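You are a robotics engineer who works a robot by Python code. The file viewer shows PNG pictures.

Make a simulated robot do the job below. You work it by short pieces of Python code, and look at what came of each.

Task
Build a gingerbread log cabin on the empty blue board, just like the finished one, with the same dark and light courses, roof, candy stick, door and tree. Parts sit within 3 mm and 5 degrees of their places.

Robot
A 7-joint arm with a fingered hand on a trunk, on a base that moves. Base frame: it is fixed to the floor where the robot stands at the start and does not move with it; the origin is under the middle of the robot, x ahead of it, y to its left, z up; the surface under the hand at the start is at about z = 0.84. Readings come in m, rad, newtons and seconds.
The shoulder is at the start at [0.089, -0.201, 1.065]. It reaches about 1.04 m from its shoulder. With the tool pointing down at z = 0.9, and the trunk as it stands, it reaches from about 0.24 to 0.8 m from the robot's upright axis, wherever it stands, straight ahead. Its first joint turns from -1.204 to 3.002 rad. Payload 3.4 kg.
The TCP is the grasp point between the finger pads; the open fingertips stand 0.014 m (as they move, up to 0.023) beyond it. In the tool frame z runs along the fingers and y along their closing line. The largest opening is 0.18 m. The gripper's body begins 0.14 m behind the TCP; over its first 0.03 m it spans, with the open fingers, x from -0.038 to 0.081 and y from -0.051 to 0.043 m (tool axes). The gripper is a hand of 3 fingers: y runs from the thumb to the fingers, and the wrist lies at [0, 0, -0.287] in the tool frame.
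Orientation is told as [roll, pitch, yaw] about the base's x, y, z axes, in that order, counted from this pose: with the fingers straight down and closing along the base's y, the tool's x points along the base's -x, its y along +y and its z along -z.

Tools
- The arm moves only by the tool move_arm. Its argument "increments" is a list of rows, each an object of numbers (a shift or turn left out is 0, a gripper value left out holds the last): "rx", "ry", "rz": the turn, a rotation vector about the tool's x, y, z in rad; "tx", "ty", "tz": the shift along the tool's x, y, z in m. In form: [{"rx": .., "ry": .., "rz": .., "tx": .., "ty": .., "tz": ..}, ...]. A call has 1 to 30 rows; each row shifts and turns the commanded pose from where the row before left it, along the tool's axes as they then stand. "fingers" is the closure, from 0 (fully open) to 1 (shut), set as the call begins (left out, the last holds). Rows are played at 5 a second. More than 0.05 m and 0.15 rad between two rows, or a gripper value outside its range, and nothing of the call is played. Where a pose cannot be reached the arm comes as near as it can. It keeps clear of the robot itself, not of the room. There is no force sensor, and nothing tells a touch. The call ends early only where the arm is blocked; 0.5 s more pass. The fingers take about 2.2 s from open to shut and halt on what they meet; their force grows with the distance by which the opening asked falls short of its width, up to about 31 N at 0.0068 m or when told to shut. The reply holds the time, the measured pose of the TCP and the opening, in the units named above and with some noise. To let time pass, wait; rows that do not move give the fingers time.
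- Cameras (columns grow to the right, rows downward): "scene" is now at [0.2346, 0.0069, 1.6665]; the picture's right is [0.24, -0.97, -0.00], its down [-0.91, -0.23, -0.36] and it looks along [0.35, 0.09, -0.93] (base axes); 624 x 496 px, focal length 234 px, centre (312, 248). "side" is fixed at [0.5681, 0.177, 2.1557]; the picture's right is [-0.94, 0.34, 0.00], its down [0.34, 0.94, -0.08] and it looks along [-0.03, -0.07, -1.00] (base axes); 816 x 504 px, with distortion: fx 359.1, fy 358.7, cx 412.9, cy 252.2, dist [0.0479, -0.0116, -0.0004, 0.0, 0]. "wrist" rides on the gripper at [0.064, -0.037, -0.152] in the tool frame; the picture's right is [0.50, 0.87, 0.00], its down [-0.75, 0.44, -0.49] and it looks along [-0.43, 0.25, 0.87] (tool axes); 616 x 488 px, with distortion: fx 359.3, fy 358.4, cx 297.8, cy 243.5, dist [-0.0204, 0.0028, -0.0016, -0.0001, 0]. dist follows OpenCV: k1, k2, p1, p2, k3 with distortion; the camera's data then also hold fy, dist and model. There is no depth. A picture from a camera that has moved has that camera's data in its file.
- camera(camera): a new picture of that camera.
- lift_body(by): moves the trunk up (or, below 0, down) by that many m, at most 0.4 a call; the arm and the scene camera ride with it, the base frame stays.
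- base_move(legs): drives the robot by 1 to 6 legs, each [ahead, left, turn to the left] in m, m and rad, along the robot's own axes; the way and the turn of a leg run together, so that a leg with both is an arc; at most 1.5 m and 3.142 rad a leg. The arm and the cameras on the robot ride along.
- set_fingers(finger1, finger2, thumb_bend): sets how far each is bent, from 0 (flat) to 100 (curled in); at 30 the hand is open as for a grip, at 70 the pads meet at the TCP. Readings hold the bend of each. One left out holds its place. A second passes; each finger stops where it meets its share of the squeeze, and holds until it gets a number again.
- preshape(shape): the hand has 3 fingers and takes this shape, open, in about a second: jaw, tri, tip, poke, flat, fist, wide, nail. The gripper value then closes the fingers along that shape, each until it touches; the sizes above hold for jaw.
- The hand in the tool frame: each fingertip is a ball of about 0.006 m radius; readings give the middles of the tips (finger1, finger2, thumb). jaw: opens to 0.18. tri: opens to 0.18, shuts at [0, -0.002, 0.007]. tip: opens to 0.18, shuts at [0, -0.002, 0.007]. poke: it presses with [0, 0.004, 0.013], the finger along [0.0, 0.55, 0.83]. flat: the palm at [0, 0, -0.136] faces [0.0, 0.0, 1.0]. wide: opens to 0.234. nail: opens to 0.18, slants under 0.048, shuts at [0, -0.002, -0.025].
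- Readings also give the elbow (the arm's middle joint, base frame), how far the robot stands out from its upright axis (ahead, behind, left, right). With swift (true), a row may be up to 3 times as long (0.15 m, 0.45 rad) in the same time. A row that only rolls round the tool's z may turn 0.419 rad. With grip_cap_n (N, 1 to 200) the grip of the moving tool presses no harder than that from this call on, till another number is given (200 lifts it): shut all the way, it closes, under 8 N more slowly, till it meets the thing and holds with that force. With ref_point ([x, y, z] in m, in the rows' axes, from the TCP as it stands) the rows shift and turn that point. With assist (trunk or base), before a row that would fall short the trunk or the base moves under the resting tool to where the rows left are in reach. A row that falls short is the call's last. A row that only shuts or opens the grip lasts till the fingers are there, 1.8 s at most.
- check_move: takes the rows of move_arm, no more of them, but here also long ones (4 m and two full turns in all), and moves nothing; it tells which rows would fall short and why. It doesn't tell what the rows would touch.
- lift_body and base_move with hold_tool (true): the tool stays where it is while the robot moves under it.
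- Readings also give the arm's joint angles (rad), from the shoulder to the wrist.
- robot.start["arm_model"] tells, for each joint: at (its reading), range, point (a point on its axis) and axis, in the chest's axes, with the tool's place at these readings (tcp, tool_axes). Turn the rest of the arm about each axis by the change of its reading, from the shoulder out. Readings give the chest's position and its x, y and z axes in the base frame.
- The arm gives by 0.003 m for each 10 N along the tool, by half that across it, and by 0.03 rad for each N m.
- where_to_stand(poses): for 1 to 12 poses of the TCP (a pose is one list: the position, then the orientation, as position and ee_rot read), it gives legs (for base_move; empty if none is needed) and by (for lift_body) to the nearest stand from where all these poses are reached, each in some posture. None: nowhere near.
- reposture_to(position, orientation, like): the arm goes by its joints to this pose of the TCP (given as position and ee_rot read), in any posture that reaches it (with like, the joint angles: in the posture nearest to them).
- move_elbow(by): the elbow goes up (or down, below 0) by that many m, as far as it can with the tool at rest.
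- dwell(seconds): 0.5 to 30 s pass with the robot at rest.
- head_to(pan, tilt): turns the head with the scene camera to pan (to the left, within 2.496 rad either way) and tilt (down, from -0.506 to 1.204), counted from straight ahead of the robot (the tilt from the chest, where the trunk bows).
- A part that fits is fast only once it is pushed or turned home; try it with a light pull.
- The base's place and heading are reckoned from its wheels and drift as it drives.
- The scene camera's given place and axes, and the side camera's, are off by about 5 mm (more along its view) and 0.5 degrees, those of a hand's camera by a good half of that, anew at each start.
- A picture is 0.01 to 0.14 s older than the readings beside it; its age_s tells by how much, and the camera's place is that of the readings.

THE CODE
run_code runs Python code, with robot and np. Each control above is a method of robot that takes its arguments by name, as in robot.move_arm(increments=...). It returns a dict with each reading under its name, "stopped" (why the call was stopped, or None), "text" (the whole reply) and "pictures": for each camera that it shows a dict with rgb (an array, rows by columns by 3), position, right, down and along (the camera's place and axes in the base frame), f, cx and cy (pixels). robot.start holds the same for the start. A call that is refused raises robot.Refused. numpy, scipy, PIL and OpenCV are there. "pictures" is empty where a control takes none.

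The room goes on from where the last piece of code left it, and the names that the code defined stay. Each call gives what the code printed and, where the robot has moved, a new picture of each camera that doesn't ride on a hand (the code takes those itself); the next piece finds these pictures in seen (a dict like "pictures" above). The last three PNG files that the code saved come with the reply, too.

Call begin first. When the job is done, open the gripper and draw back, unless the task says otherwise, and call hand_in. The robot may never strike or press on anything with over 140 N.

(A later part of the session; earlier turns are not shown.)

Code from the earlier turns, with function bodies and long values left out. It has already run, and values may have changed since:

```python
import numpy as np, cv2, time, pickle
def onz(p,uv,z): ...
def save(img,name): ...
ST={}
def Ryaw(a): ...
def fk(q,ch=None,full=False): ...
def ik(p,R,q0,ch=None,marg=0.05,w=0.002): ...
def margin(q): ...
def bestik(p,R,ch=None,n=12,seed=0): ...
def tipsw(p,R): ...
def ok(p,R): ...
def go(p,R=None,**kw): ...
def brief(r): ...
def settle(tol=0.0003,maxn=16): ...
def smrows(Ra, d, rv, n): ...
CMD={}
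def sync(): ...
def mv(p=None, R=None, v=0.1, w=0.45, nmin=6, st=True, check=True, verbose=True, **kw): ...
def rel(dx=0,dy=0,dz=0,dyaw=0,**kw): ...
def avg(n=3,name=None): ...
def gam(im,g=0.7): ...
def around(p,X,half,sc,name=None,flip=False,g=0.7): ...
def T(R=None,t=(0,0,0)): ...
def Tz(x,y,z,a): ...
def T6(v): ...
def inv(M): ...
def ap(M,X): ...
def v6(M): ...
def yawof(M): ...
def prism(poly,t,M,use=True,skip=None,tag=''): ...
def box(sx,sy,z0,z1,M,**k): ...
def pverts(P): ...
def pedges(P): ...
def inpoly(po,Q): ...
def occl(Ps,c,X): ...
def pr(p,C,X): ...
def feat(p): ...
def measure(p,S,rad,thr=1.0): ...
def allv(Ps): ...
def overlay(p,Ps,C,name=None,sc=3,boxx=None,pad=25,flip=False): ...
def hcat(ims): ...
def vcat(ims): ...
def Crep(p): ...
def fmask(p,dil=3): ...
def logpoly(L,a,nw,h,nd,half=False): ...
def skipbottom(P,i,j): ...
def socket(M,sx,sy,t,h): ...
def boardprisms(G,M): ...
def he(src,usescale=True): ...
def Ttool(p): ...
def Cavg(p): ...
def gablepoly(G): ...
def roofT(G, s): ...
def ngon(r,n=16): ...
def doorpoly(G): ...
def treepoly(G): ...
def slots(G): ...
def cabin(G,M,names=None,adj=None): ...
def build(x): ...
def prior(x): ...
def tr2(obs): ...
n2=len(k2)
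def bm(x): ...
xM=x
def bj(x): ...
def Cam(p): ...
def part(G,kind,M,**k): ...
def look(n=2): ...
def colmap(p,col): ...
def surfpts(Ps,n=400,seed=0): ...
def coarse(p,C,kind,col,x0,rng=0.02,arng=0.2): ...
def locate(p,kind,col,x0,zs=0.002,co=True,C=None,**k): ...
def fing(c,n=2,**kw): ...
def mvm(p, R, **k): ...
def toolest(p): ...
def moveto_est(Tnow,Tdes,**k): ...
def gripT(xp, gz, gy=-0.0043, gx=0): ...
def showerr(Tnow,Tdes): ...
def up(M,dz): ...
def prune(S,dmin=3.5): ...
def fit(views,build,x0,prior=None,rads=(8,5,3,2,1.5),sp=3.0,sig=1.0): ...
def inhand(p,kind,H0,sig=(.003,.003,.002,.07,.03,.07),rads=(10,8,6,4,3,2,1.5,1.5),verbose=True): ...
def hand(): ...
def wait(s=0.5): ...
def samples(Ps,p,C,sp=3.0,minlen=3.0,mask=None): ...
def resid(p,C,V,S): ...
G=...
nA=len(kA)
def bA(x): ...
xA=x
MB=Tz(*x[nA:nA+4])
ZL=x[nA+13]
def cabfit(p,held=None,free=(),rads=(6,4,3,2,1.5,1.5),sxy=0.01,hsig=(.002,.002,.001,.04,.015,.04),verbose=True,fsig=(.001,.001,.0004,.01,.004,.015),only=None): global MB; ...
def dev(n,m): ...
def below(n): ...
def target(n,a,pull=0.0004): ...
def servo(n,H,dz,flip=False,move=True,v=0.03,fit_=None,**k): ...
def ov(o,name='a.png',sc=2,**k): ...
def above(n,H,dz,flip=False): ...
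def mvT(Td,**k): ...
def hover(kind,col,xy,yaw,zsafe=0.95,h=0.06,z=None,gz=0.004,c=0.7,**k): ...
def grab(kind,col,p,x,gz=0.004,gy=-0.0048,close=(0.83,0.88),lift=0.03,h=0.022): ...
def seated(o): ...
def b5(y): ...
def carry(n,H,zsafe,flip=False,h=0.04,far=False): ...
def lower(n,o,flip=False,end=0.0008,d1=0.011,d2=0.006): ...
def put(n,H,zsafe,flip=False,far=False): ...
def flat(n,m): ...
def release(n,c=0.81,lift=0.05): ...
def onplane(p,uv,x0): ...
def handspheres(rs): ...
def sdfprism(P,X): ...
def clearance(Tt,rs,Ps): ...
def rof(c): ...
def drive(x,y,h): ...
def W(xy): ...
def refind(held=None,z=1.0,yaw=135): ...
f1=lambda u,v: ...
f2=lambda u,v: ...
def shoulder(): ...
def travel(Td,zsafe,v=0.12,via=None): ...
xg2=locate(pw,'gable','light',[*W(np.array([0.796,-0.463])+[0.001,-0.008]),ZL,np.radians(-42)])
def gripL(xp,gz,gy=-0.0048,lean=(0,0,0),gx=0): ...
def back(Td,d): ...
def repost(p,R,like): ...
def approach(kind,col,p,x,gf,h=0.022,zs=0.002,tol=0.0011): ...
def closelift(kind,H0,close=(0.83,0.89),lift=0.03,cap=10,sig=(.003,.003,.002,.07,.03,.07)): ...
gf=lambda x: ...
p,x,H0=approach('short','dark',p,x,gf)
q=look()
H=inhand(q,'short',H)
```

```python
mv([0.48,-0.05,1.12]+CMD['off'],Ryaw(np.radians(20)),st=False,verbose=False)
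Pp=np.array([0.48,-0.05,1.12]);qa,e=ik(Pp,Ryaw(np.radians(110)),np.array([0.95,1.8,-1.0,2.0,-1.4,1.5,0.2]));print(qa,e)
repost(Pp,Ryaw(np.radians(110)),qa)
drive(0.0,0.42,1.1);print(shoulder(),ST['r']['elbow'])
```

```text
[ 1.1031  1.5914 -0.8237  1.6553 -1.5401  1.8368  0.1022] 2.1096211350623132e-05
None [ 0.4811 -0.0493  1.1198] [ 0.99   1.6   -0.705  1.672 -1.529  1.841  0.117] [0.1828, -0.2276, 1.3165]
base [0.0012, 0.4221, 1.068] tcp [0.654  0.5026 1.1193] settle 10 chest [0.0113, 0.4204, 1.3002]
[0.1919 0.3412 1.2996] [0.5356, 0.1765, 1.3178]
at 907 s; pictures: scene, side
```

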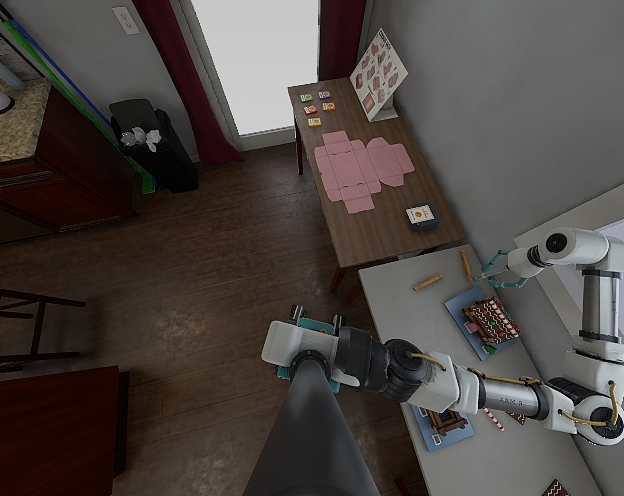

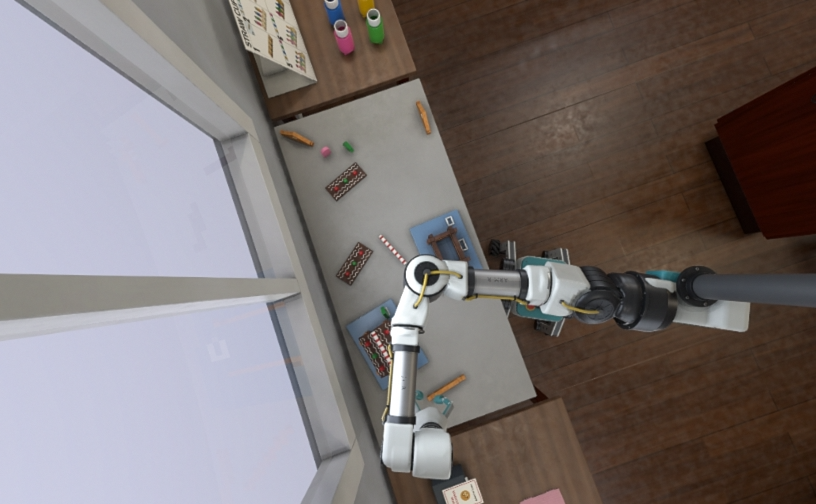

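```python
lib23=r'''
def armspheres(q,ch=None):
    p,R,pts,axs=fk(q,ch,True);w=pts[5];f=pts[4]+axs[4]*((w-pts[4])@axs[4])
    S=[[*w,.058],[*(w+R[:,2]*0.06),.055],[*f,.052]]+[[*(f+(pts[3]-f)*t),.05] for t in(.2,.4,.6,.8)]+[[*pts[3],.07]]
    return np.array(S)
def wallgap(Tt,q,r=0.025):
    A=armspheres(q);Hs=handspheres(r);X=np.vstack([A[:,:3],ap(Tt,Hs[:,:3])]);rr=np.r_[A[:,3],Hs[:,3]];wall=np.where(X[:,2]+rr>1.05,0.878,0.892)
    d=wall-X[:,0]-rr;i=d.argmin();return round(float(d[i]),3),np.round(X[i],3)
'''
open('lib23.py','w').write(lib23); exec(lib23)
print(armspheres(ST['q'])[:3]);print(onz(seen['side'],[[383,460],[450,455]],1.41))
xA_=np.array([*W(np.array([0.795,0.603])+[0.007,-0.009]),ZL,np.radians(258.3)])
for ln in(8,14,20):
    Td=gripL(xA_,0.003,lean=(np.radians(ln),0,0))
    for nm,q0 in(('same',ST['q']+[0,0,0,0,0,0,-1.8]),('flip',np.array([0.8,1.4,-1.2,1.5,1.6,-1.0,1.0]))):
        q,e=ik(Td[:3,3],Td[:3,:3],q0);print(ln,nm,np.round(q,2),round(e,4),wallgap(Td,q),fk(q,None,True)[2][3])
```

```text
[[0.6486 0.5007 1.4081 0.058 ]
 [0.6487 0.5006 1.3481 0.055 ]
 [0.709  0.4735 1.4083 0.052 ]]
[[0.7425 0.4889 1.41  ]
 [0.6152 0.5247 1.41  ]]
8 same [ 0.92  1.13 -0.91  0.98 -1.94  1.39 -2.08] 0.0 (0.004, array([0.822, 0.561, 1.153])) [0.5643 0.3188 1.1999]
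8 flip [ 1.02  1.19 -1.23  1.38  1.26 -1.34  1.48] 0.0 (0.036, array([0.845, 0.646, 0.938])) [0.5676 0.3065 1.2176]
14 same [ 0.89  1.16 -0.92  1.11 -2.03  1.36 -1.96] 0.0 (0.03, array([0.796, 0.573, 1.155])) [0.5639 0.3069 1.2021]
14 flip [ 0.98  1.22 -1.23  1.48  1.13 -1.32  1.59] 0.0 (0.045, array([0.836, 0.648, 0.941])) [0.566  0.2962 1.2153]
20 same [ 0.88  1.18 -0.94  1.22 -2.13  1.35 -1.84] 0.0 (0.053, array([0.833, 0.619, 0.876])) [0.5634 0.2995 1.203 ]
20 flip [ 0.93  1.22 -1.23  1.56  1.   -1.33  1.7 ] 0.0 (0.053, array([0.833, 0.619, 0.876])) [0.5642 0.2898 1.2111]
at 907 s; pictures: none, as the robot has not moved
```

```python
gf=lambda x:gripL(x,0.003,lean=(np.radians(10),0,0));Td=gf(xA_)
mv([0.68,0.58,1.03],Ryaw(np.radians(220)),st=False,verbose=False)
mv(back(Td,0.09)[:3,3]+[-0.03,0,0],Td[:3,:3]);CMD['off']=CMD['p']-ST['p'];fing(0.78,n=1);wait()
p=look();x=locate(p,'long','light',xA_);print(wallgap(Ttool(p),ST['q']),armspheres(ST['q'])[:3],ST['r']['elbow'])
overlay(p,part(G,'long',Tz(*x)),Cam(p),'g.png',sc=1,boxx=(0,0,616,488));
```

```text
at [0.7645 0.5988 0.9497] cmd-meas [ 1.7  0.2 -0.3] [ 0.14 -0.18  0.23] q [ 0.94  1.26 -0.84  1.32 -1.95  1.58 -1.88] ns 2
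locate long [0.8045 0.5888 0.8504] yaw 257.0 score 0.88 med 0.19 inl 0.97 n 214
(0.056, array([0.77 , 0.575, 1.248])) [[0.7133 0.6077 1.2366 0.058 ]
 [0.7235 0.6053 1.1775 0.055 ]
 [0.7698 0.5748 1.2477 0.052 ]] [0.5641, 0.2848, 1.2348]
at 915 s; pictures: scene, side, g.png
```

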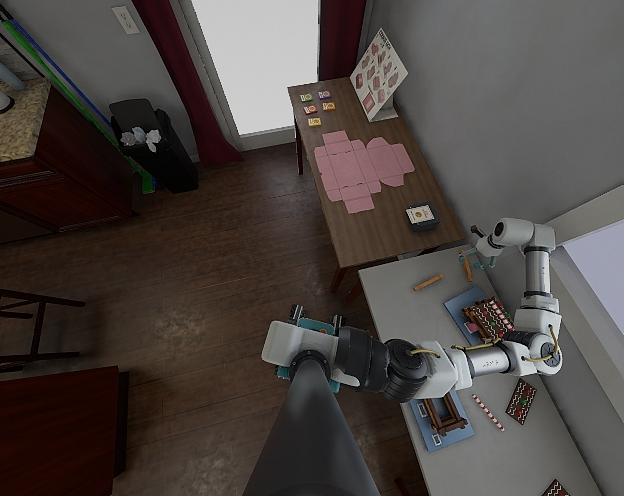

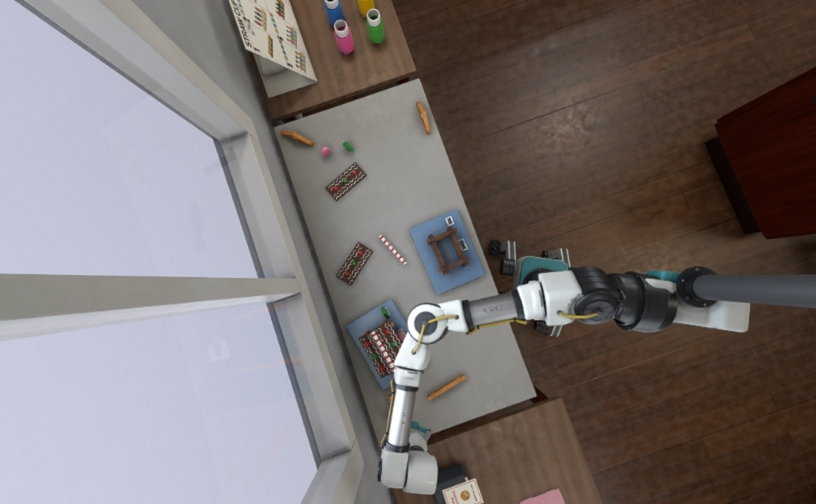

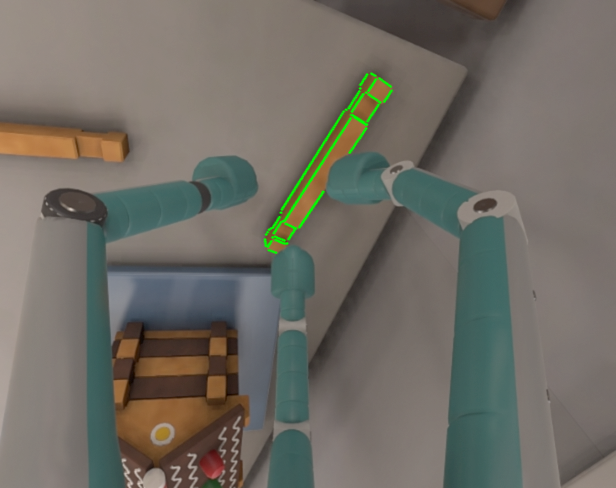

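```python
ex=onz(seen['side'],[[378,478],[380,458],[384,440]],1.25);print(ex);dx=gf(x)[0,3]-ST['p'][0];gap=0.875-ex[:,0].max()-dx;print(dx,gap)
assert gap>0.015
p,x,H0=approach('long','light',p,x,gf);print(ST['r']['elbow'],wallgap(Ttool(p),ST['q']))
H=closelift('long',H0,lift=0.02)
```

```text
[[0.8042 0.5896 1.25  ]
 [0.7852 0.5491 1.25  ]
 [0.7628 0.514  1.25  ]]
0.04342476567983666 0.027374660855238653
locate long [0.8049 0.5878 0.8503] yaw 257.0 score 0.00 med 0.13 inl 0.97 n 334
locate long [0.805  0.5894 0.85  ] yaw 257.0 score 0.00 med 0.16 inl 0.96 n 358
  err mm [ 2.  -1.  -0.5] deg [-0.1  -0.07  0.29]
locate long [0.8047 0.5882 0.85  ] yaw 257.1 score 0.00 med 0.16 inl 0.97 n 380
  err mm [ 0.1 -0.1  0.1] deg [-0.13 -0.05  0.28]
[0.5607, 0.3041, 1.2067] (0.018, array([0.808, 0.558, 1.159]))
  hand 0.0204 [67.0, 67.0, 65.0] [[11.7, 7.7, 5.8], [-12.6, 8.2, 5.9], [-0.2, -15.2, 7.1]]
  hand 0.0204 [67.0, 67.0, 65.0] [[11.7, 7.7, 5.8], [-12.6, 8.2, 5.9], [-0.2, -15.2, 7.1]]
inhand [-0.3 -3.9  9. ] rot [-0.4 -0.5 -0.3] med 0.13 inl 0.95 sd [0.1 0.2 0.5 6.5 7.5 2.3]
  H0 [-0.1 -5.1  9.9] [-9.9 -0.1  0.3]
at 930 s; pictures: scene, side, g.png
```

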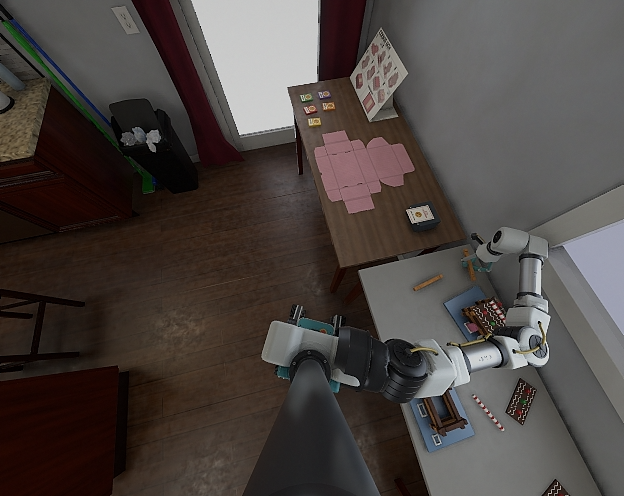

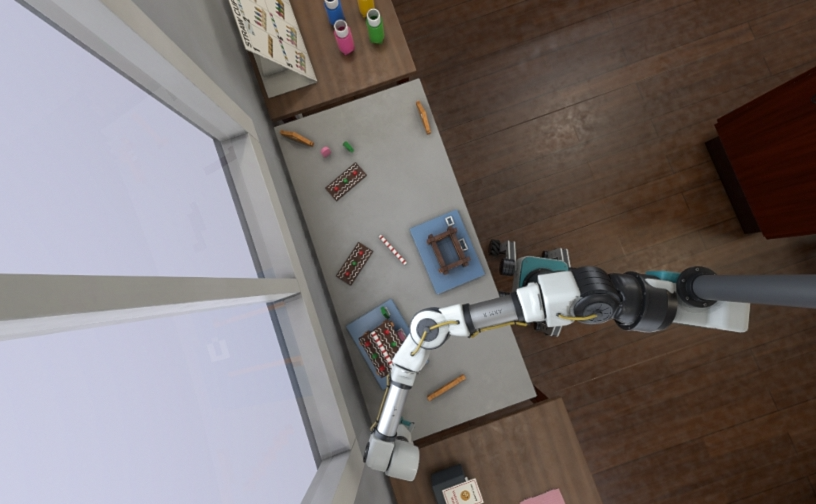

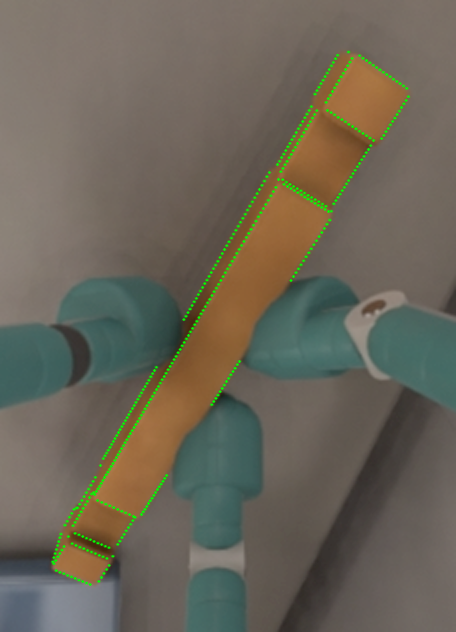

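```python
rel(dx=-0.05,dy=0.01,dz=0.06,v=0.05,st=False,verbose=False)
mv([0.64,0.60,1.06],Ryaw(np.radians(215)),st=False,verbose=False)
mv([0.56,0.55,1.07],Ryaw(np.radians(140)));q=look();H=inhand(q,'long',H)
drive(0.0,0.335,0.39);hand()
lib24=r'''
def carry(n,H,zsafe,flip=False,h=0.04,far=False,hsig=(.001,.001,.0007,.012,.012,.04)):
    travel(above(n,H,h,flip),zsafe)
    kind=slots(G)[n][0];p=look()
    if far: cabfit(p,(kind,H),rads=(25,18,12,8,5),only=['board'],sxy=0.02,verbose=False)
    o=cabfit(p,(kind,H),free=below(n),rads=(6,4,3,2,1.5,1.5),hsig=hsig);assert o['inf']['inl']>0.7,'poor fit'
    return o
'''
open('lib24.py','w').write(lib24); exec(lib24)
q=look();H=inhand(q,'long',H)
o=put('L3B',H,1.01,far=True)
```

```text
at [0.5601 0.5514 1.0694] cmd-meas [-0.1 -1.4  0.6] [ 0.08  0.01 -0.03] q [ 0.88  1.52 -0.68  1.92 -1.54  1.76  0.59] ns 2
inhand [-0.2 -4.2 10.3] rot [-1.3 -0.8 -0.1] med 0.13 inl 0.96 sd [0.1 0.1 0.5 6.5 7.6 1.7]
base [-0.0032, 0.3338, 0.386] tcp [0.5161 0.0833 1.0715] settle 8 chest [0.0079, 0.3286, 1.3012]
  hand 0.0197 [66.0, 66.0, 66.0] [[13.2, 8.0, 6.6], [-13.8, 8.3, 7.3], [0.6, -16.5, 7.8]]
inhand [-0.1 -4.3 10.4] rot [-0.8 -0.5  0.1] med 0.14 inl 0.97 sd [0.1 0.1 0.5 6.4 7.4 1.7]
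at [0.4589 0.1162 0.9754] cmd-meas [ 0.5 -0.8 -1.9] [ 0.02  0.34 -0.  ] q [ 0.73  1.55 -0.8   2.11 -1.64  1.52  0.91] ns 2
cab [0.4254 0.1148 0.8536] yaw 2.65 tilt [-0.03 -0.05] med 0.16 inl 0.95 n 838
  H [-0.1 -4.4 10.1] [-1.4 -0.4 -0.5]
   S2R off mm [ 1.1 -0.5  0.2] deg [-0.1  0.1  0. ]
   S2L off mm [-0.5 -0.5  0.1] deg [0.1 0.  0.1]
  part-target mm [ 0.9 -1.2 40.6] deg [-0.2  -0.86 -1.06]
  part-target mm [-1.1 -0.6 14.3] deg [-0.05 -0.11 -0.19]
  part-target mm [ 1.4  0.5 11. ] deg [ 0.   -0.1  -0.21]
  part-target mm [-0.1  0.3 11.7] deg [-0.03 -0.09 -0.19]
  part-target mm [ 0.6 -0.5  6.5] deg [ 0.05 -0.09 -0.42]
  part-target mm [0.3 0.2 0.5] deg [ 0.   -0.12 -0.22]
  H [-0.  -4.4 10.1] [-1.5 -0.3 -0.5] inl 0.93
  hand 0.0192 [66.0, 66.0, 66.0] [[13.2, 8.0, 6.6], [-13.8, 8.3, 7.3], [0.6, -16.5, 7.8]]
cab [0.4241 0.1147 0.8529] yaw 2.84 tilt [-0.11 -0.02] med 0.22 inl 0.91 n 655
   L3B off mm [0.8 0.1 0.4] deg [-0.   0.4  0.2]
cab [0.4241 0.1146 0.8529] yaw 2.74 tilt [-0.04 -0.01] med 0.19 inl 0.95 n 632
   L3B off mm [0.7 0.4 0. ] deg [0.  0.  0.3]
   S2R off mm [ 0.9 -0.3  0. ] deg [-0.   0.   0.5]
   S2L off mm [ 0.1 -0.3  0. ] deg [ 0.  -0.   0.5]
at 971 s; pictures: scene, side, a.png
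```

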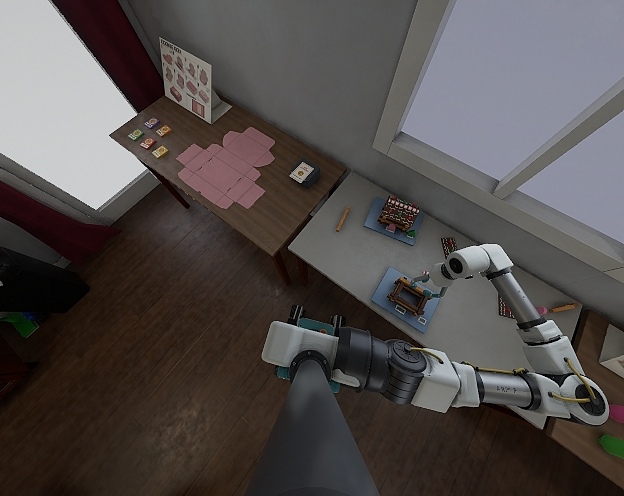

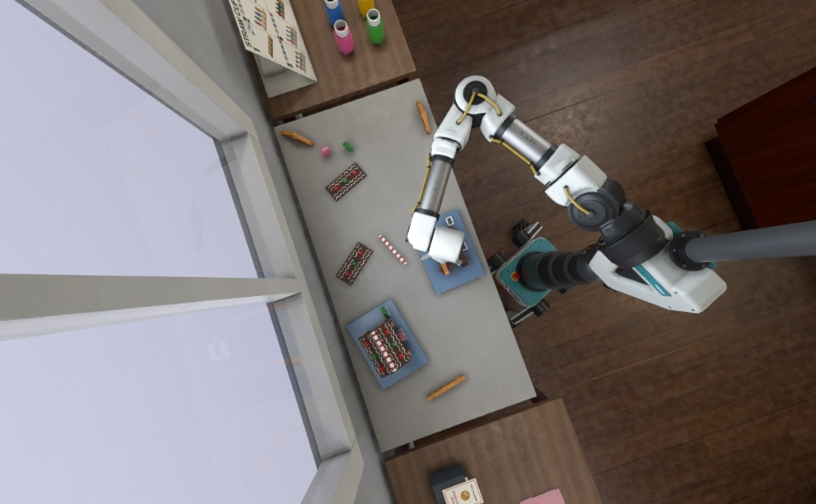

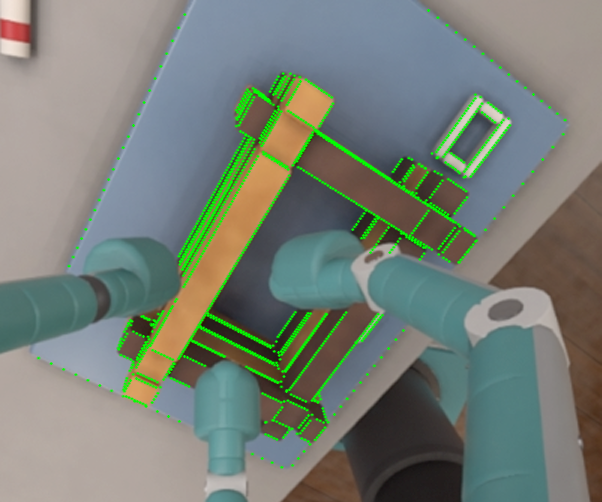

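```python
p,x=hover('long','light',W(np.array([0.587,0.57])+[0.006,-0.010]),190.7,zsafe=1.03);print(ST['r']['elbow'])
H=grab('long','light',p,x,gz=0.0025,close=(0.83,0.89));print(ST['r']['elbow'])
o=put('L3F',H,1.03)
```

```text
at [0.5955 0.5598 0.918 ] cmd-meas [ 0.9 -1.   1.2] [-0.01  0.06  0.12] q [ 1.33  0.28 -1.35  1.04 -1.86  1.58 -0.63] ns 2
locate long [0.5938 0.5635 0.8507] yaw 190.8 score 0.87 med 0.12 inl 0.95 n 192
[0.4669, 0.2254, 1.2158]
locate long [0.5945 0.5643 0.8501] yaw 190.7 score 0.00 med 0.13 inl 0.97 n 303
locate long [0.5936 0.5633 0.8504] yaw 190.8 score 0.00 med 0.13 inl 0.96 n 344
  err mm [1.  0.2 0.3] deg [ 0.03 -0.16  0.08]
  hand 0.0186 [68.0, 67.0, 66.0] [[9.6, 6.7, 5.8], [-11.2, 8.0, 5.4], [-0.2, -15.4, 6.9]]
  hand 0.0206 [67.0, 66.0, 65.0] [[11.0, 7.0, 6.8], [-11.8, 7.7, 7.1], [0.3, -16.4, 7.4]]
inhand [ 0.7 -5.  10.1] rot [-0.9 -0.1 -0.9] med 0.14 inl 0.92 sd [0.1 0.1 0.5 7.  8.2 1.8]
[0.464, 0.2285, 1.199]
at [0.3833 0.1114 0.9748] cmd-meas [-0.   1.   0.2] [-0.01 -0.04 -0.38] q [ 1.08  1.68 -1.22  2.33 -1.63  1.44  0.98] ns 3
cab [0.4248 0.1142 0.8532] yaw 2.72 tilt [ 0.03 -0.03] med 0.13 inl 0.95 n 790
  H [ 1.1 -4.9 10.8] [0.  0.5 0.2]
   S2R off mm [ 1.  -0.2  0. ] deg [0.  0.  0.7]
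   S2L off mm [-0.  -0.2 -0. ] deg [0.  0.  0.7]
  part-target mm [-0.1 -1.6 40.2] deg [-0.73  0.9   1.27]
  part-target mm [ 0.7 -0.5 14.4] deg [-0.06  0.28 -0.22]
  part-target mm [-0.4 -0.1 12.9] deg [-0.09  0.27 -0.27]
  part-target mm [-1.5 -1.2  4.9] deg [-0.1   0.25 -0.25]
  part-target mm [-1.1 -0.1  5.2] deg [-0.12  0.27 -0.21]
  part-target mm [ 0.3 -0.3  5.6] deg [-0.08  0.25 -0.11]
  part-target mm [0.4 0.1 0.8] deg [-0.04  0.3   0.12]
  H [ 1.2 -4.9 10.7] [0.  0.5 0.3] inl 0.94
  hand 0.0191 [67.0, 66.0, 66.0] [[12.7, 7.9, 6.7], [-12.8, 8.6, 7.6], [-0.2, -17.4, 6.8]]
cab [0.4239 0.1147 0.8531] yaw 2.75 tilt [-0.08 -0.07] med 0.18 inl 0.91 n 582
   L3F off mm [ 0.5 -0.2  0.4] deg [0.1 0.5 0.6]
cab [0.4239 0.1145 0.8528] yaw 2.71 tilt [ 0.03 -0.02] med 0.14 inl 0.92 n 576
   L3F off mm [0.4 0.1 0. ] deg [0.  0.  0.7]
   S2R off mm [0.4 0.1 0. ] deg [-0.   0.   0.3]
   S2L off mm [-0.2  0.2  0. ] deg [0.  0.  0.3]
at 1027 s; pictures: scene, side, g.png, a.png
```

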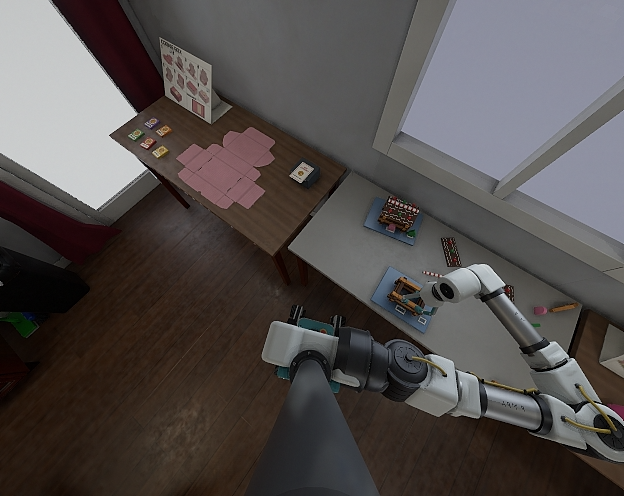

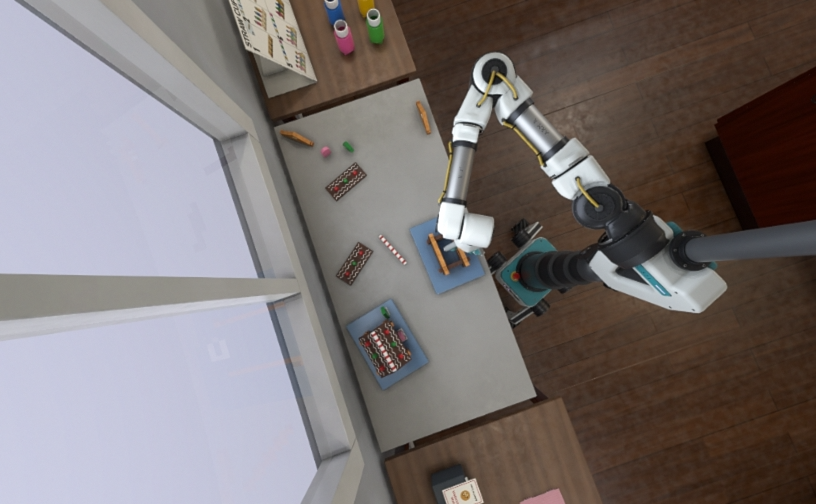

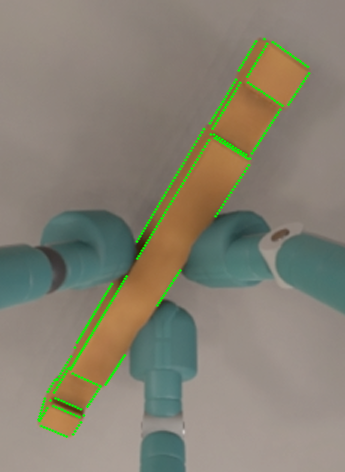

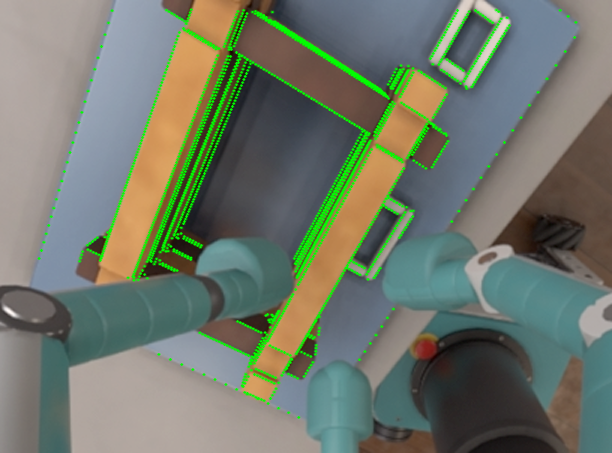

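```python
fing(0.3,n=1)
xg=np.array([*W([0.3288,-0.3881]),ZL,np.radians(89.4)])
travel(T(Ryaw(np.radians(89.4)),(xg[0]+0.05,xg[1],0.96)),1.02);pa=look();xg=locate(pa,'gable','light',xg)
mv([xg[0]-0.10,xg[1],0.96]+CMD['off'],Ryaw(np.radians(70)));pb=look();xg_=locate(pb,'gable','light',xg)
save(hcat([overlay(q,part(G,'gable',Tz(*k)),Cam(q),sc=3) for q,k in((pa,xg),(pb,xg_))]),'g.png')
```

```text
at [ 0.3818 -0.3857  0.9592] cmd-meas [1.8 1.5 1. ] [ 0.18  0.46 -0.27] q [ 1.25  2.14 -1.68  1.24 -1.27  1.26 -0.56] ns 2
locate gable [ 0.3346 -0.3862  0.8483] yaw 89.5 score 0.88 med 0.31 inl 0.95 n 203
at [ 0.2346 -0.3856  0.9609] cmd-meas [1.8 0.9 0.1] [ 0.12  0.5  -0.02] q [ 1.27  2.46 -1.78  1.46 -1.26  1.18 -0.35] ns 2
locate gable [ 0.3348 -0.3849  0.8474] yaw 89.5 score 0.73 med 0.32 inl 0.90 n 178
at 1041 s; pictures: scene, side, g.png
```

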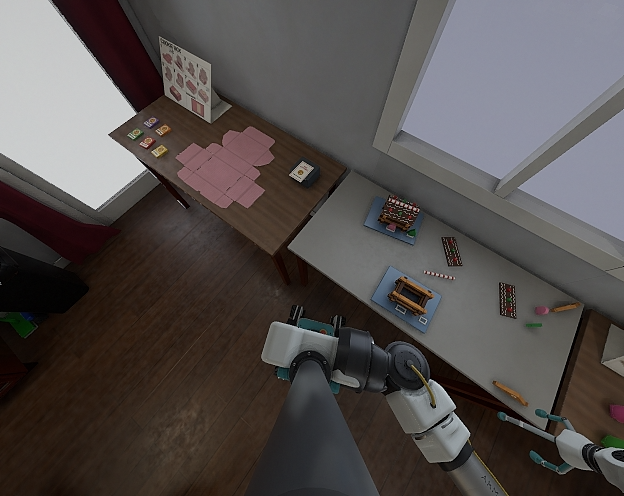

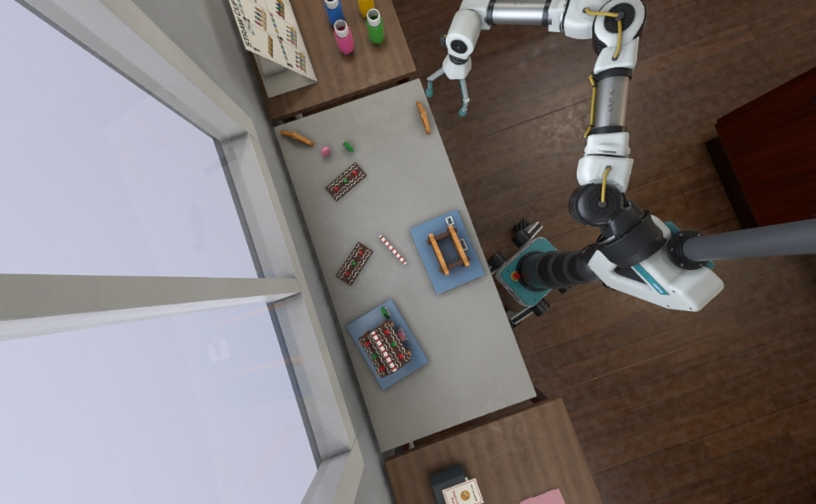

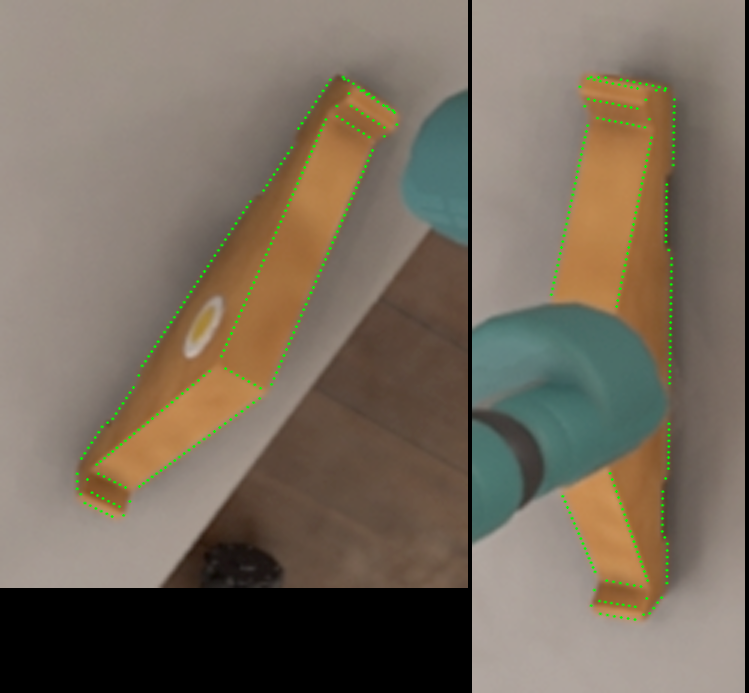

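```python
mv([xg[0]-0.09,xg[1]+0.03,0.935]+CMD['off'],Ryaw(np.radians(10)));pc=look()
mv([xg[0]+0.04,xg[1]-0.0,0.935]+CMD['off'],Ryaw(np.radians(89)),st=False,verbose=False);mv([xg[0]+0.05,xg[1]-0.0,0.925]+CMD['off'],Ryaw(np.radians(135)));pd=look()
save(hcat([around(q,[xg[0],xg[1],0.865],(135,75),3.3) for q in(pc,pd)]),'g.png')
```

```text
at [ 0.2448 -0.3538  0.9364] cmd-meas [ 1.6 -0.9 -0.4] [-0.04  0.23 -0.2 ] q [ 1.15  2.44 -1.85  1.56 -1.19  1.03  0.76] ns 2
at [ 0.3864 -0.3857  0.9258] cmd-meas [0.  1.  0.2] [-0.08  0.08 -0.1 ] q [ 1.35  2.1  -1.77  1.21 -1.31  1.24 -1.35] ns 2
at 1052 s; pictures: scene, side, g.png
```

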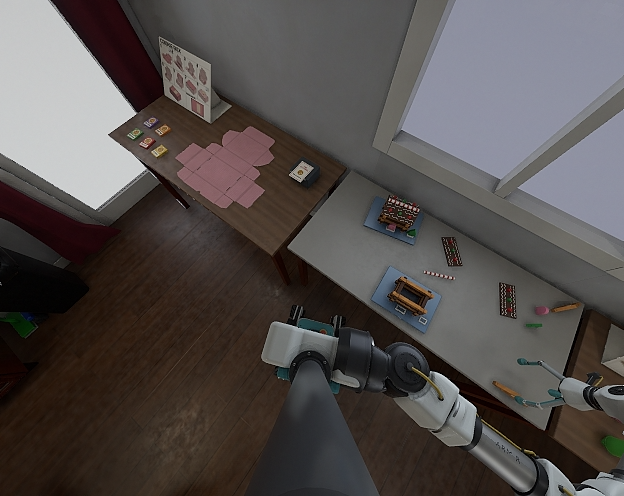

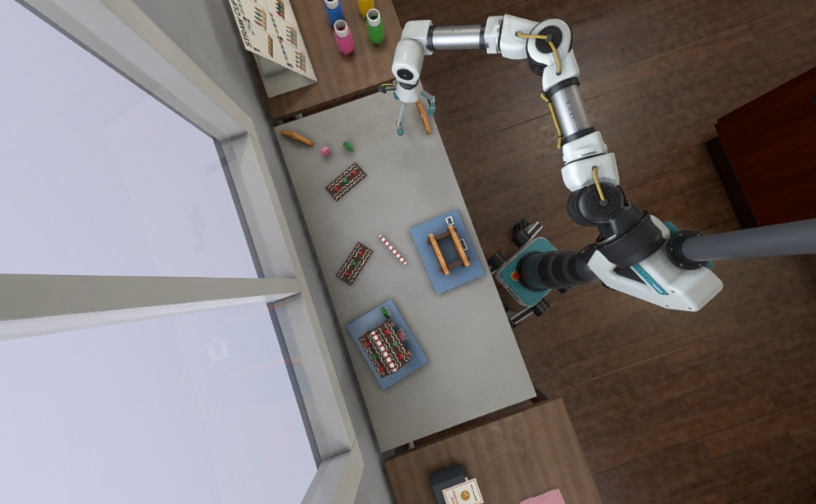

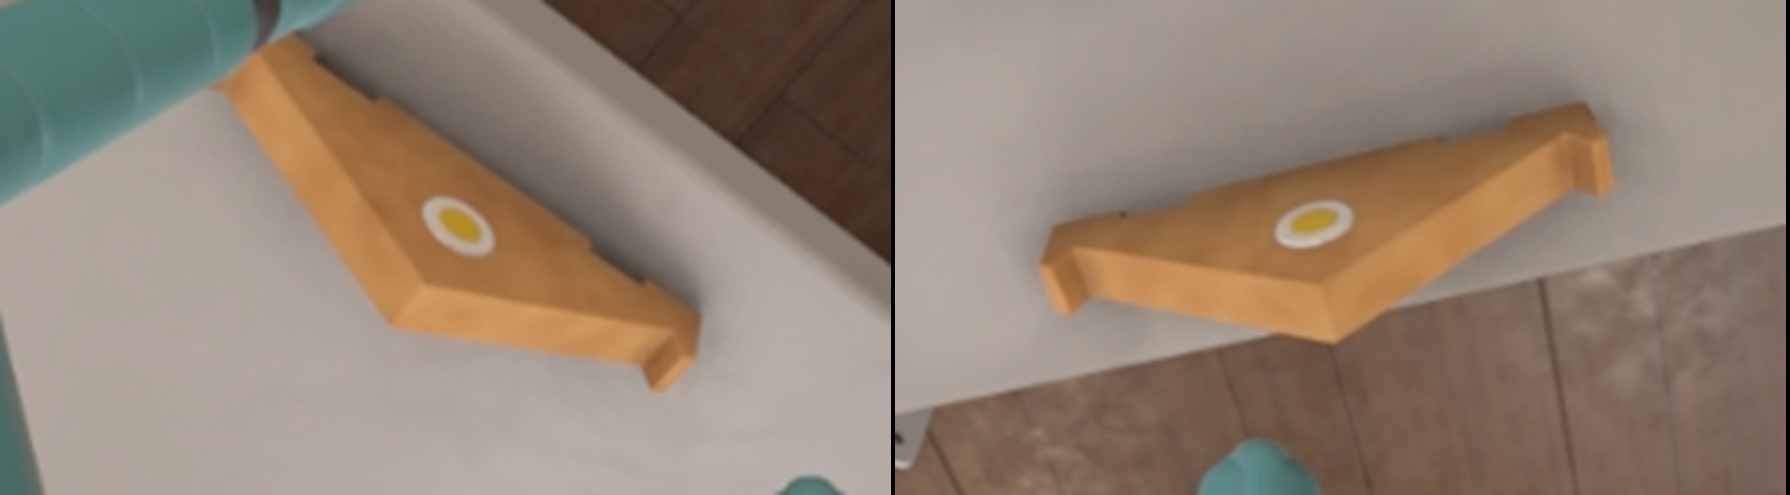

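```python
lib25=r'''
def gablepoly(G):
    L=G['Lg']/2;a=G['a'];nw=G['nw'];h=G['h'];nd=G['nd'];zb=-G['gb'];pit=G['pit'];za=G['za'];xv=G['xv'];zv=za-xv*np.tan(pit);zl=G['zl'];xl=G['xl']
    R=[(a-nw/2,zb),(a-nw/2,zb+nd),(a+nw/2,zb+nd),(a+nw/2,zb),(L,zb),(L,G['zl2']),(xl,zl),(xv,zv)]
    return R+[(0,za)]+[(-x,z) for x,z in R[::-1]]
'''
open('lib25.py','w').write(lib25); exec(lib25)
G.update(gb=G['hl']/2,xl=0.0595,zl=0.0125,zl2=0.0103)
GV=[pa,pb,pc,pd];k6=['Lg','za','xv','zl','xl','zl2','w'];n6=len(k6);x0=np.r_[[G[k] for k in k6],xg[:2],ZL,xg[3],xM[n2],xM[n2+1],0.8532,0.1921,np.zeros(24)];x0[n6+4:n6+6]=xA[nA+4:nA+6]
def b6(y):
    g=dict(G);g.update(zip(k6,y[:n6]));P=part(g,'gable',Tz(*y[n6:n6+4]));return [(P,Cam(m)@T6(y[n6+8+6*i:n6+14+6*i])) for i,m in enumerate(GV)]
y,inf=fit(GV,b6,x0,lambda y:np.r_[(y[:n6]-x0[:n6])/0.002,(y[n6+2]-ZL)/0.001,y[n6+4:n6+8]-x0[n6+4:n6+8],y[n6+8:]/np.tile([.0006]*3+[.0015]*3,4)],rads=(4,3,2,1.5,1.5),sp=2)
print(dict(zip(k6,np.round(y[:n6]*1e3,2))),y[n6:n6+4],inf['med'],inf['inl']);B=b6(y)
save(hcat([overlay(GV[i],*B[i],sc=3.3) for i in(2,3)]),'g.png');yG=y
```

```text
{'Lg': np.float64(125.52), 'za': np.float64(43.07), 'xv': np.float64(55.47), 'zl': np.float64(10.79), 'xl': np.float64(59.18), 'zl2': np.float64(9.49), 'w': np.float64(13.83)} [ 0.3341 -0.3851  0.8496  1.564 ] 0.12470399834638121 0.9900596421471173
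at 1052 s; pictures: g.png
```

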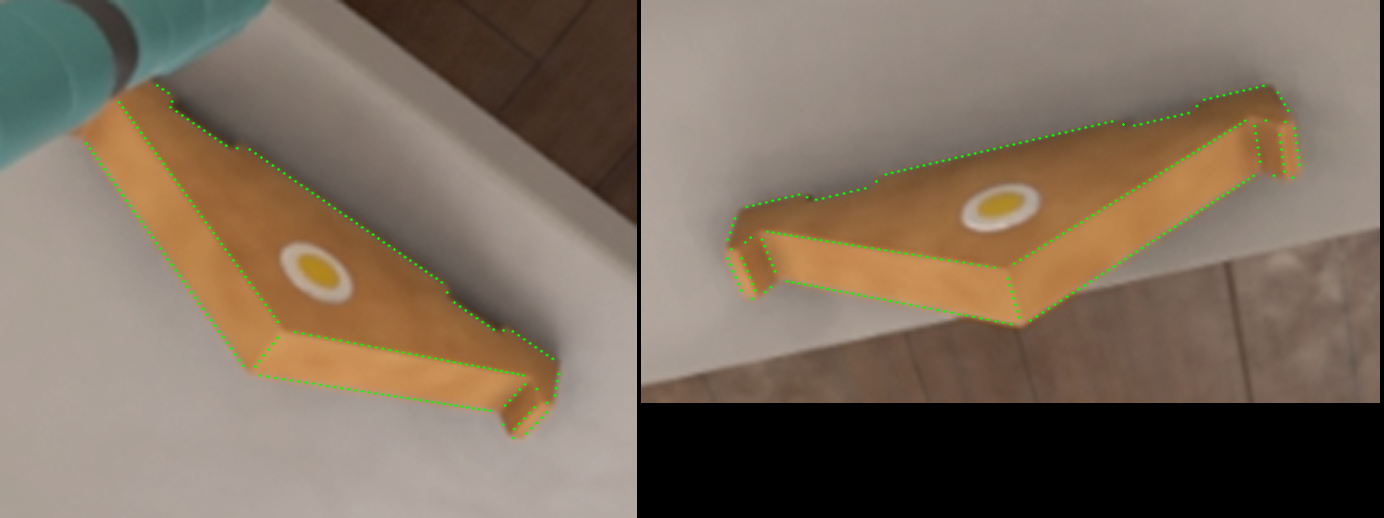

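```python
G.update({k:float(v) for k,v in zip(k6[:-1],yG[:n6-1])});xg=yG[n6:n6+4].copy()
gf=lambda x:gripL(x,0.025)
rel(dz=0.02,st=False,verbose=False);fing(0.7,n=1)
mv(up(gf(xg),0.05)[:3,3]+CMD['off'],gf(xg)[:3,:3]);p=look();x=locate(p,'gable','light',xg,co=False)
p,x,H0=approach('gable','light',p,x,gf,h=0.03)
H=closelift('gable',H0,close=(0.82,0.89),lift=0.025)
```

```text
at [ 0.3311 -0.3851  0.9314] cmd-meas [0.  1.5 1.2] [-0.11  0.29 -0.17] q [ 1.29  2.23 -1.78  1.33 -1.27  1.18 -0.59] ns 2
locate gable [ 0.3341 -0.3857  0.8494] yaw 89.7 score 0.00 med 0.11 inl 0.98 n 211
locate gable [ 0.3347 -0.3851  0.8501] yaw 89.6 score 0.00 med 0.12 inl 0.97 n 234
locate gable [ 0.3343 -0.3849  0.8497] yaw 89.6 score 0.00 med 0.12 inl 0.98 n 288
  err mm [-0.5 -0.1  0.6] deg [ 0.05 -0.17 -0.27]
  hand 0.0187 [66.0, 67.0, 66.0] [[12.5, 9.0, 7.0], [-12.0, 9.3, 5.6], [-0.4, -16.5, 8.7]]
  hand 0.0182 [66.0, 66.0, 66.0] [[12.5, 9.0, 7.0], [-13.2, 8.4, 7.8], [-0.4, -16.5, 8.7]]
inhand [ 0.3 -3.4 32. ] rot [ 1.2  0.4 -1.1] med 0.15 inl 0.98 sd [0.1 0.1 0.4 3.3 4.7 1.5]
  H0 [ 0.1 -4.4 31.4] [-0.2 -0.  -0.3]
at 1072 s; pictures: scene, side, g.png
```

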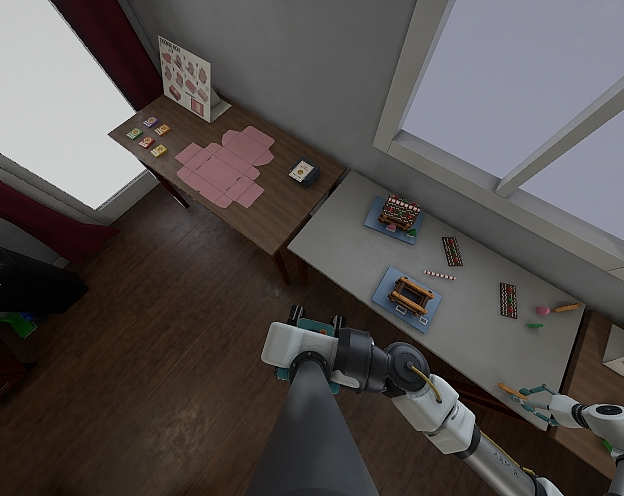

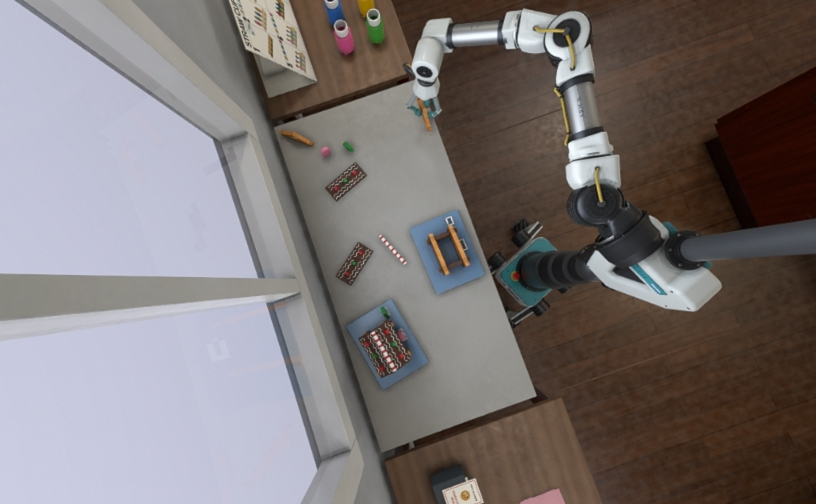

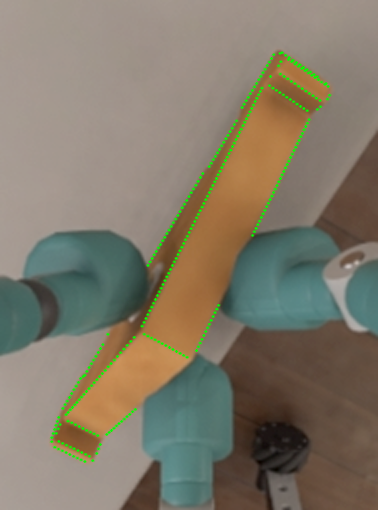

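```python
o=carry('GL',H,1.04,flip=True,hsig=(.001,.001,.0007,.02,.015,.04));o=lower('GL',o,flip=True);hand();ov(o,'g.png',sc=1.5)
assert seated(o)
o=release('GL',c=0.72,lift=0.06);ov(o,sc=1.5);
```

```text
at [0.4224 0.1657 1.005 ] cmd-meas [0.9 1.1 1.7] [-0.17 -0.07 -0.09] q [ 1.07  1.48 -1.04  2.24 -1.58  1.6  -0.5 ] ns 2
cab [0.4239 0.1152 0.8522] yaw 2.85 tilt [0.03 0.02] med 0.18 inl 0.94 n 535
  H [ 0.3 -3.6 31.7] [ 1.   0.9 -1.1]
   L3F off mm [ 0.6  0.4 -0. ] deg [0.  0.1 0.5]
   L3B off mm [0.8 0.1 0. ] deg [ 0.  -0.   0.3]
  part-target mm [ 0.9 -0.3 40.4] deg [ 0.4  -0.41  0.03]
  part-target mm [-0.3 -0.  15.3] deg [-0.23 -0.05 -0.38]
  part-target mm [-0.2 -0.6 12.9] deg [-0.22 -0.09 -0.21]
  part-target mm [-0.4 -0.2  6.5] deg [-0.25 -0.11 -0.24]
  part-target mm [-0.3  0.5  0.4] deg [-0.25 -0.13  0.04]
  H [ 0.4 -3.6 31.7] [ 1.   0.9 -1.1] inl 0.95
  hand 0.0183 [66.0, 66.0, 66.0] [[12.5, 9.0, 7.0], [-13.2, 8.4, 7.8], [-0.4, -16.5, 8.7]]
cab [0.424  0.115  0.8522] yaw 2.97 tilt [ 0.01 -0.01] med 0.18 inl 0.97 n 505
   GL off mm [-0.3  1.2  0.9] deg [ 0.  -0.2  0. ]
cab [0.424  0.1152 0.8525] yaw 2.95 tilt [-0.01  0.  ] med 0.17 inl 0.97 n 512
   GL off mm [-0.4  0.9  0. ] deg [ 0. -0.  0.]
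   L3F off mm [ 0.6  0.4 -0. ] deg [0.  0.  0.5]
   L3B off mm [0.5 0.4 0. ] deg [ 0.  -0.   0.3]
at 1100 s; pictures: scene, side, g.png, a.png
```

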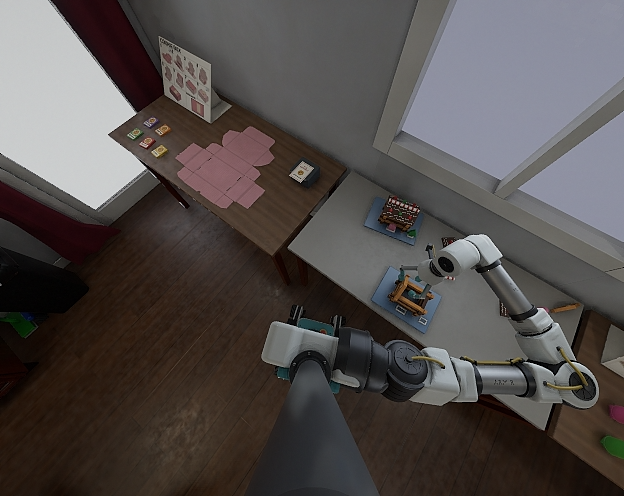

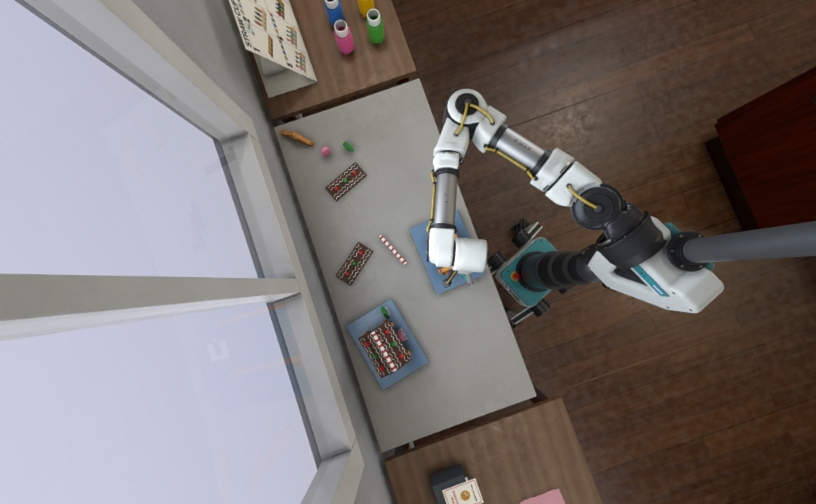

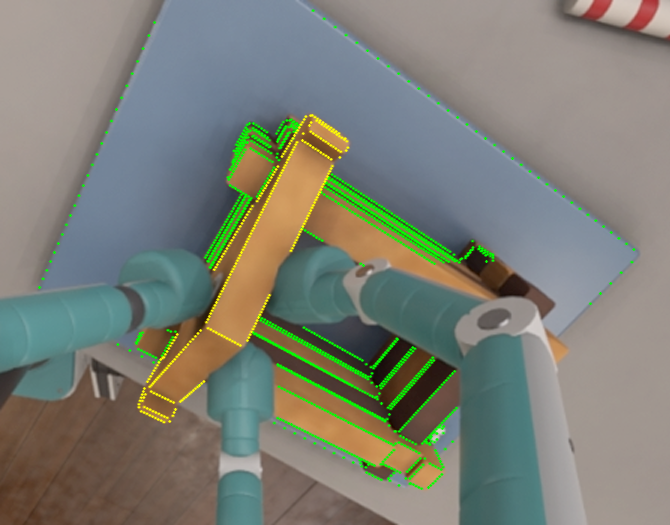

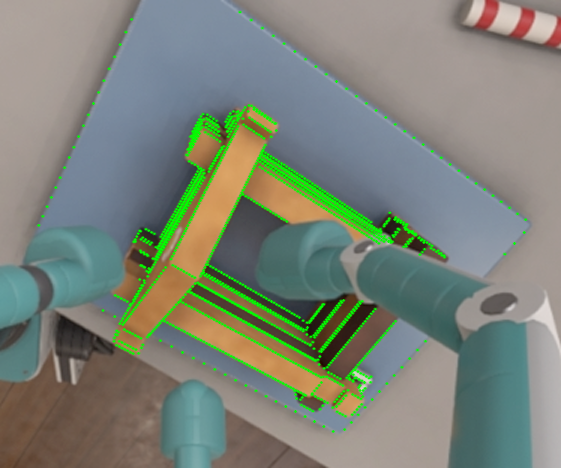

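```python
MBR=Tz(0.423,0.109,0.853,np.radians(2.25))
def Wr(x):
    M=Tz(*MB[:3,3],yawof(MB))@inv(MBR)@Tz(*x);return np.array([M[0,3],M[1,3],x[2],x[3]+yawof(MB)-yawof(MBR)])
mv([0.47,0.09,1.11]+CMD['off'],Ryaw(np.radians(130)),verbose=False)
drive(0.054,-0.03,0.8)
fing(0.5,n=1);o=refind(z=1.07)
xg=Wr(xg2+[0,0,0,np.pi]);xg[2]=ZL;print(xg)
for ln in(0,8,12,16):
    Td=gripL(xg,0.025,lean=(0,np.radians(ln),0))
    q,e=ik(Td[:3,3],Td[:3,:3],np.array([0.9,1.7,-1.4,1.2,-1.3,1.1,-0.8]));print(ln,np.round(q,2),round(e,4),wallgap(Td,q,0.033),wallgap(up(Td,0.03),q,0.033),armspheres(q)[[0,2],:3].round(3).tolist())
```

```text
base [0.0542, -0.0179, 0.792] tcp [ 0.5809 -0.0576  1.1128] settle 4 chest [0.0623, -0.0199, 1.2967]
at [0.4442 0.1183 1.0689] cmd-meas [-0.2 -3.1  1.1] [0.04 0.12 0.07] q [ 1.42  0.97 -1.18  2.15 -1.52  1.84  1.17] ns 3
cab [0.4268 0.1119 0.8521] yaw 2.43 tilt [ 0.03 -0.06] med 0.15 inl 0.97 n 562
[ 0.8006 -0.4764  0.8501  2.4174]
0 [ 0.91  1.74 -1.67  0.84 -0.93  1.11 -1.11] 0.0 (-0.018, array([ 0.871, -0.497,  1.047])) (-0.018, array([ 0.871, -0.497,  1.077])) [[0.797, -0.48, 1.169], [0.78, -0.544, 1.169]]
8 [ 0.93  1.83 -1.64  1.05 -1.12  0.95 -0.93] 0.0 (0.001, array([ 0.852, -0.481,  1.055])) (0.001, array([ 0.852, -0.481,  1.085])) [[0.767, -0.453, 1.166], [0.761, -0.519, 1.172]]
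12 [ 0.91  1.86 -1.63  1.14 -1.21  0.87 -0.83] 0.0 (0.01, array([ 0.843, -0.472,  1.057])) (0.01, array([ 0.843, -0.472,  1.087])) [[0.752, -0.439, 1.163], [0.752, -0.505, 1.172]]
16 [ 0.88  1.88 -1.6   1.22 -1.32  0.81 -0.71] 0.0 (0.02, array([ 0.833, -0.464,  1.059])) (0.02, array([ 0.833, -0.464,  1.089])) [[0.737, -0.426, 1.158], [0.744, -0.491, 1.172]]
at 1116 s; pictures: scene, side
```

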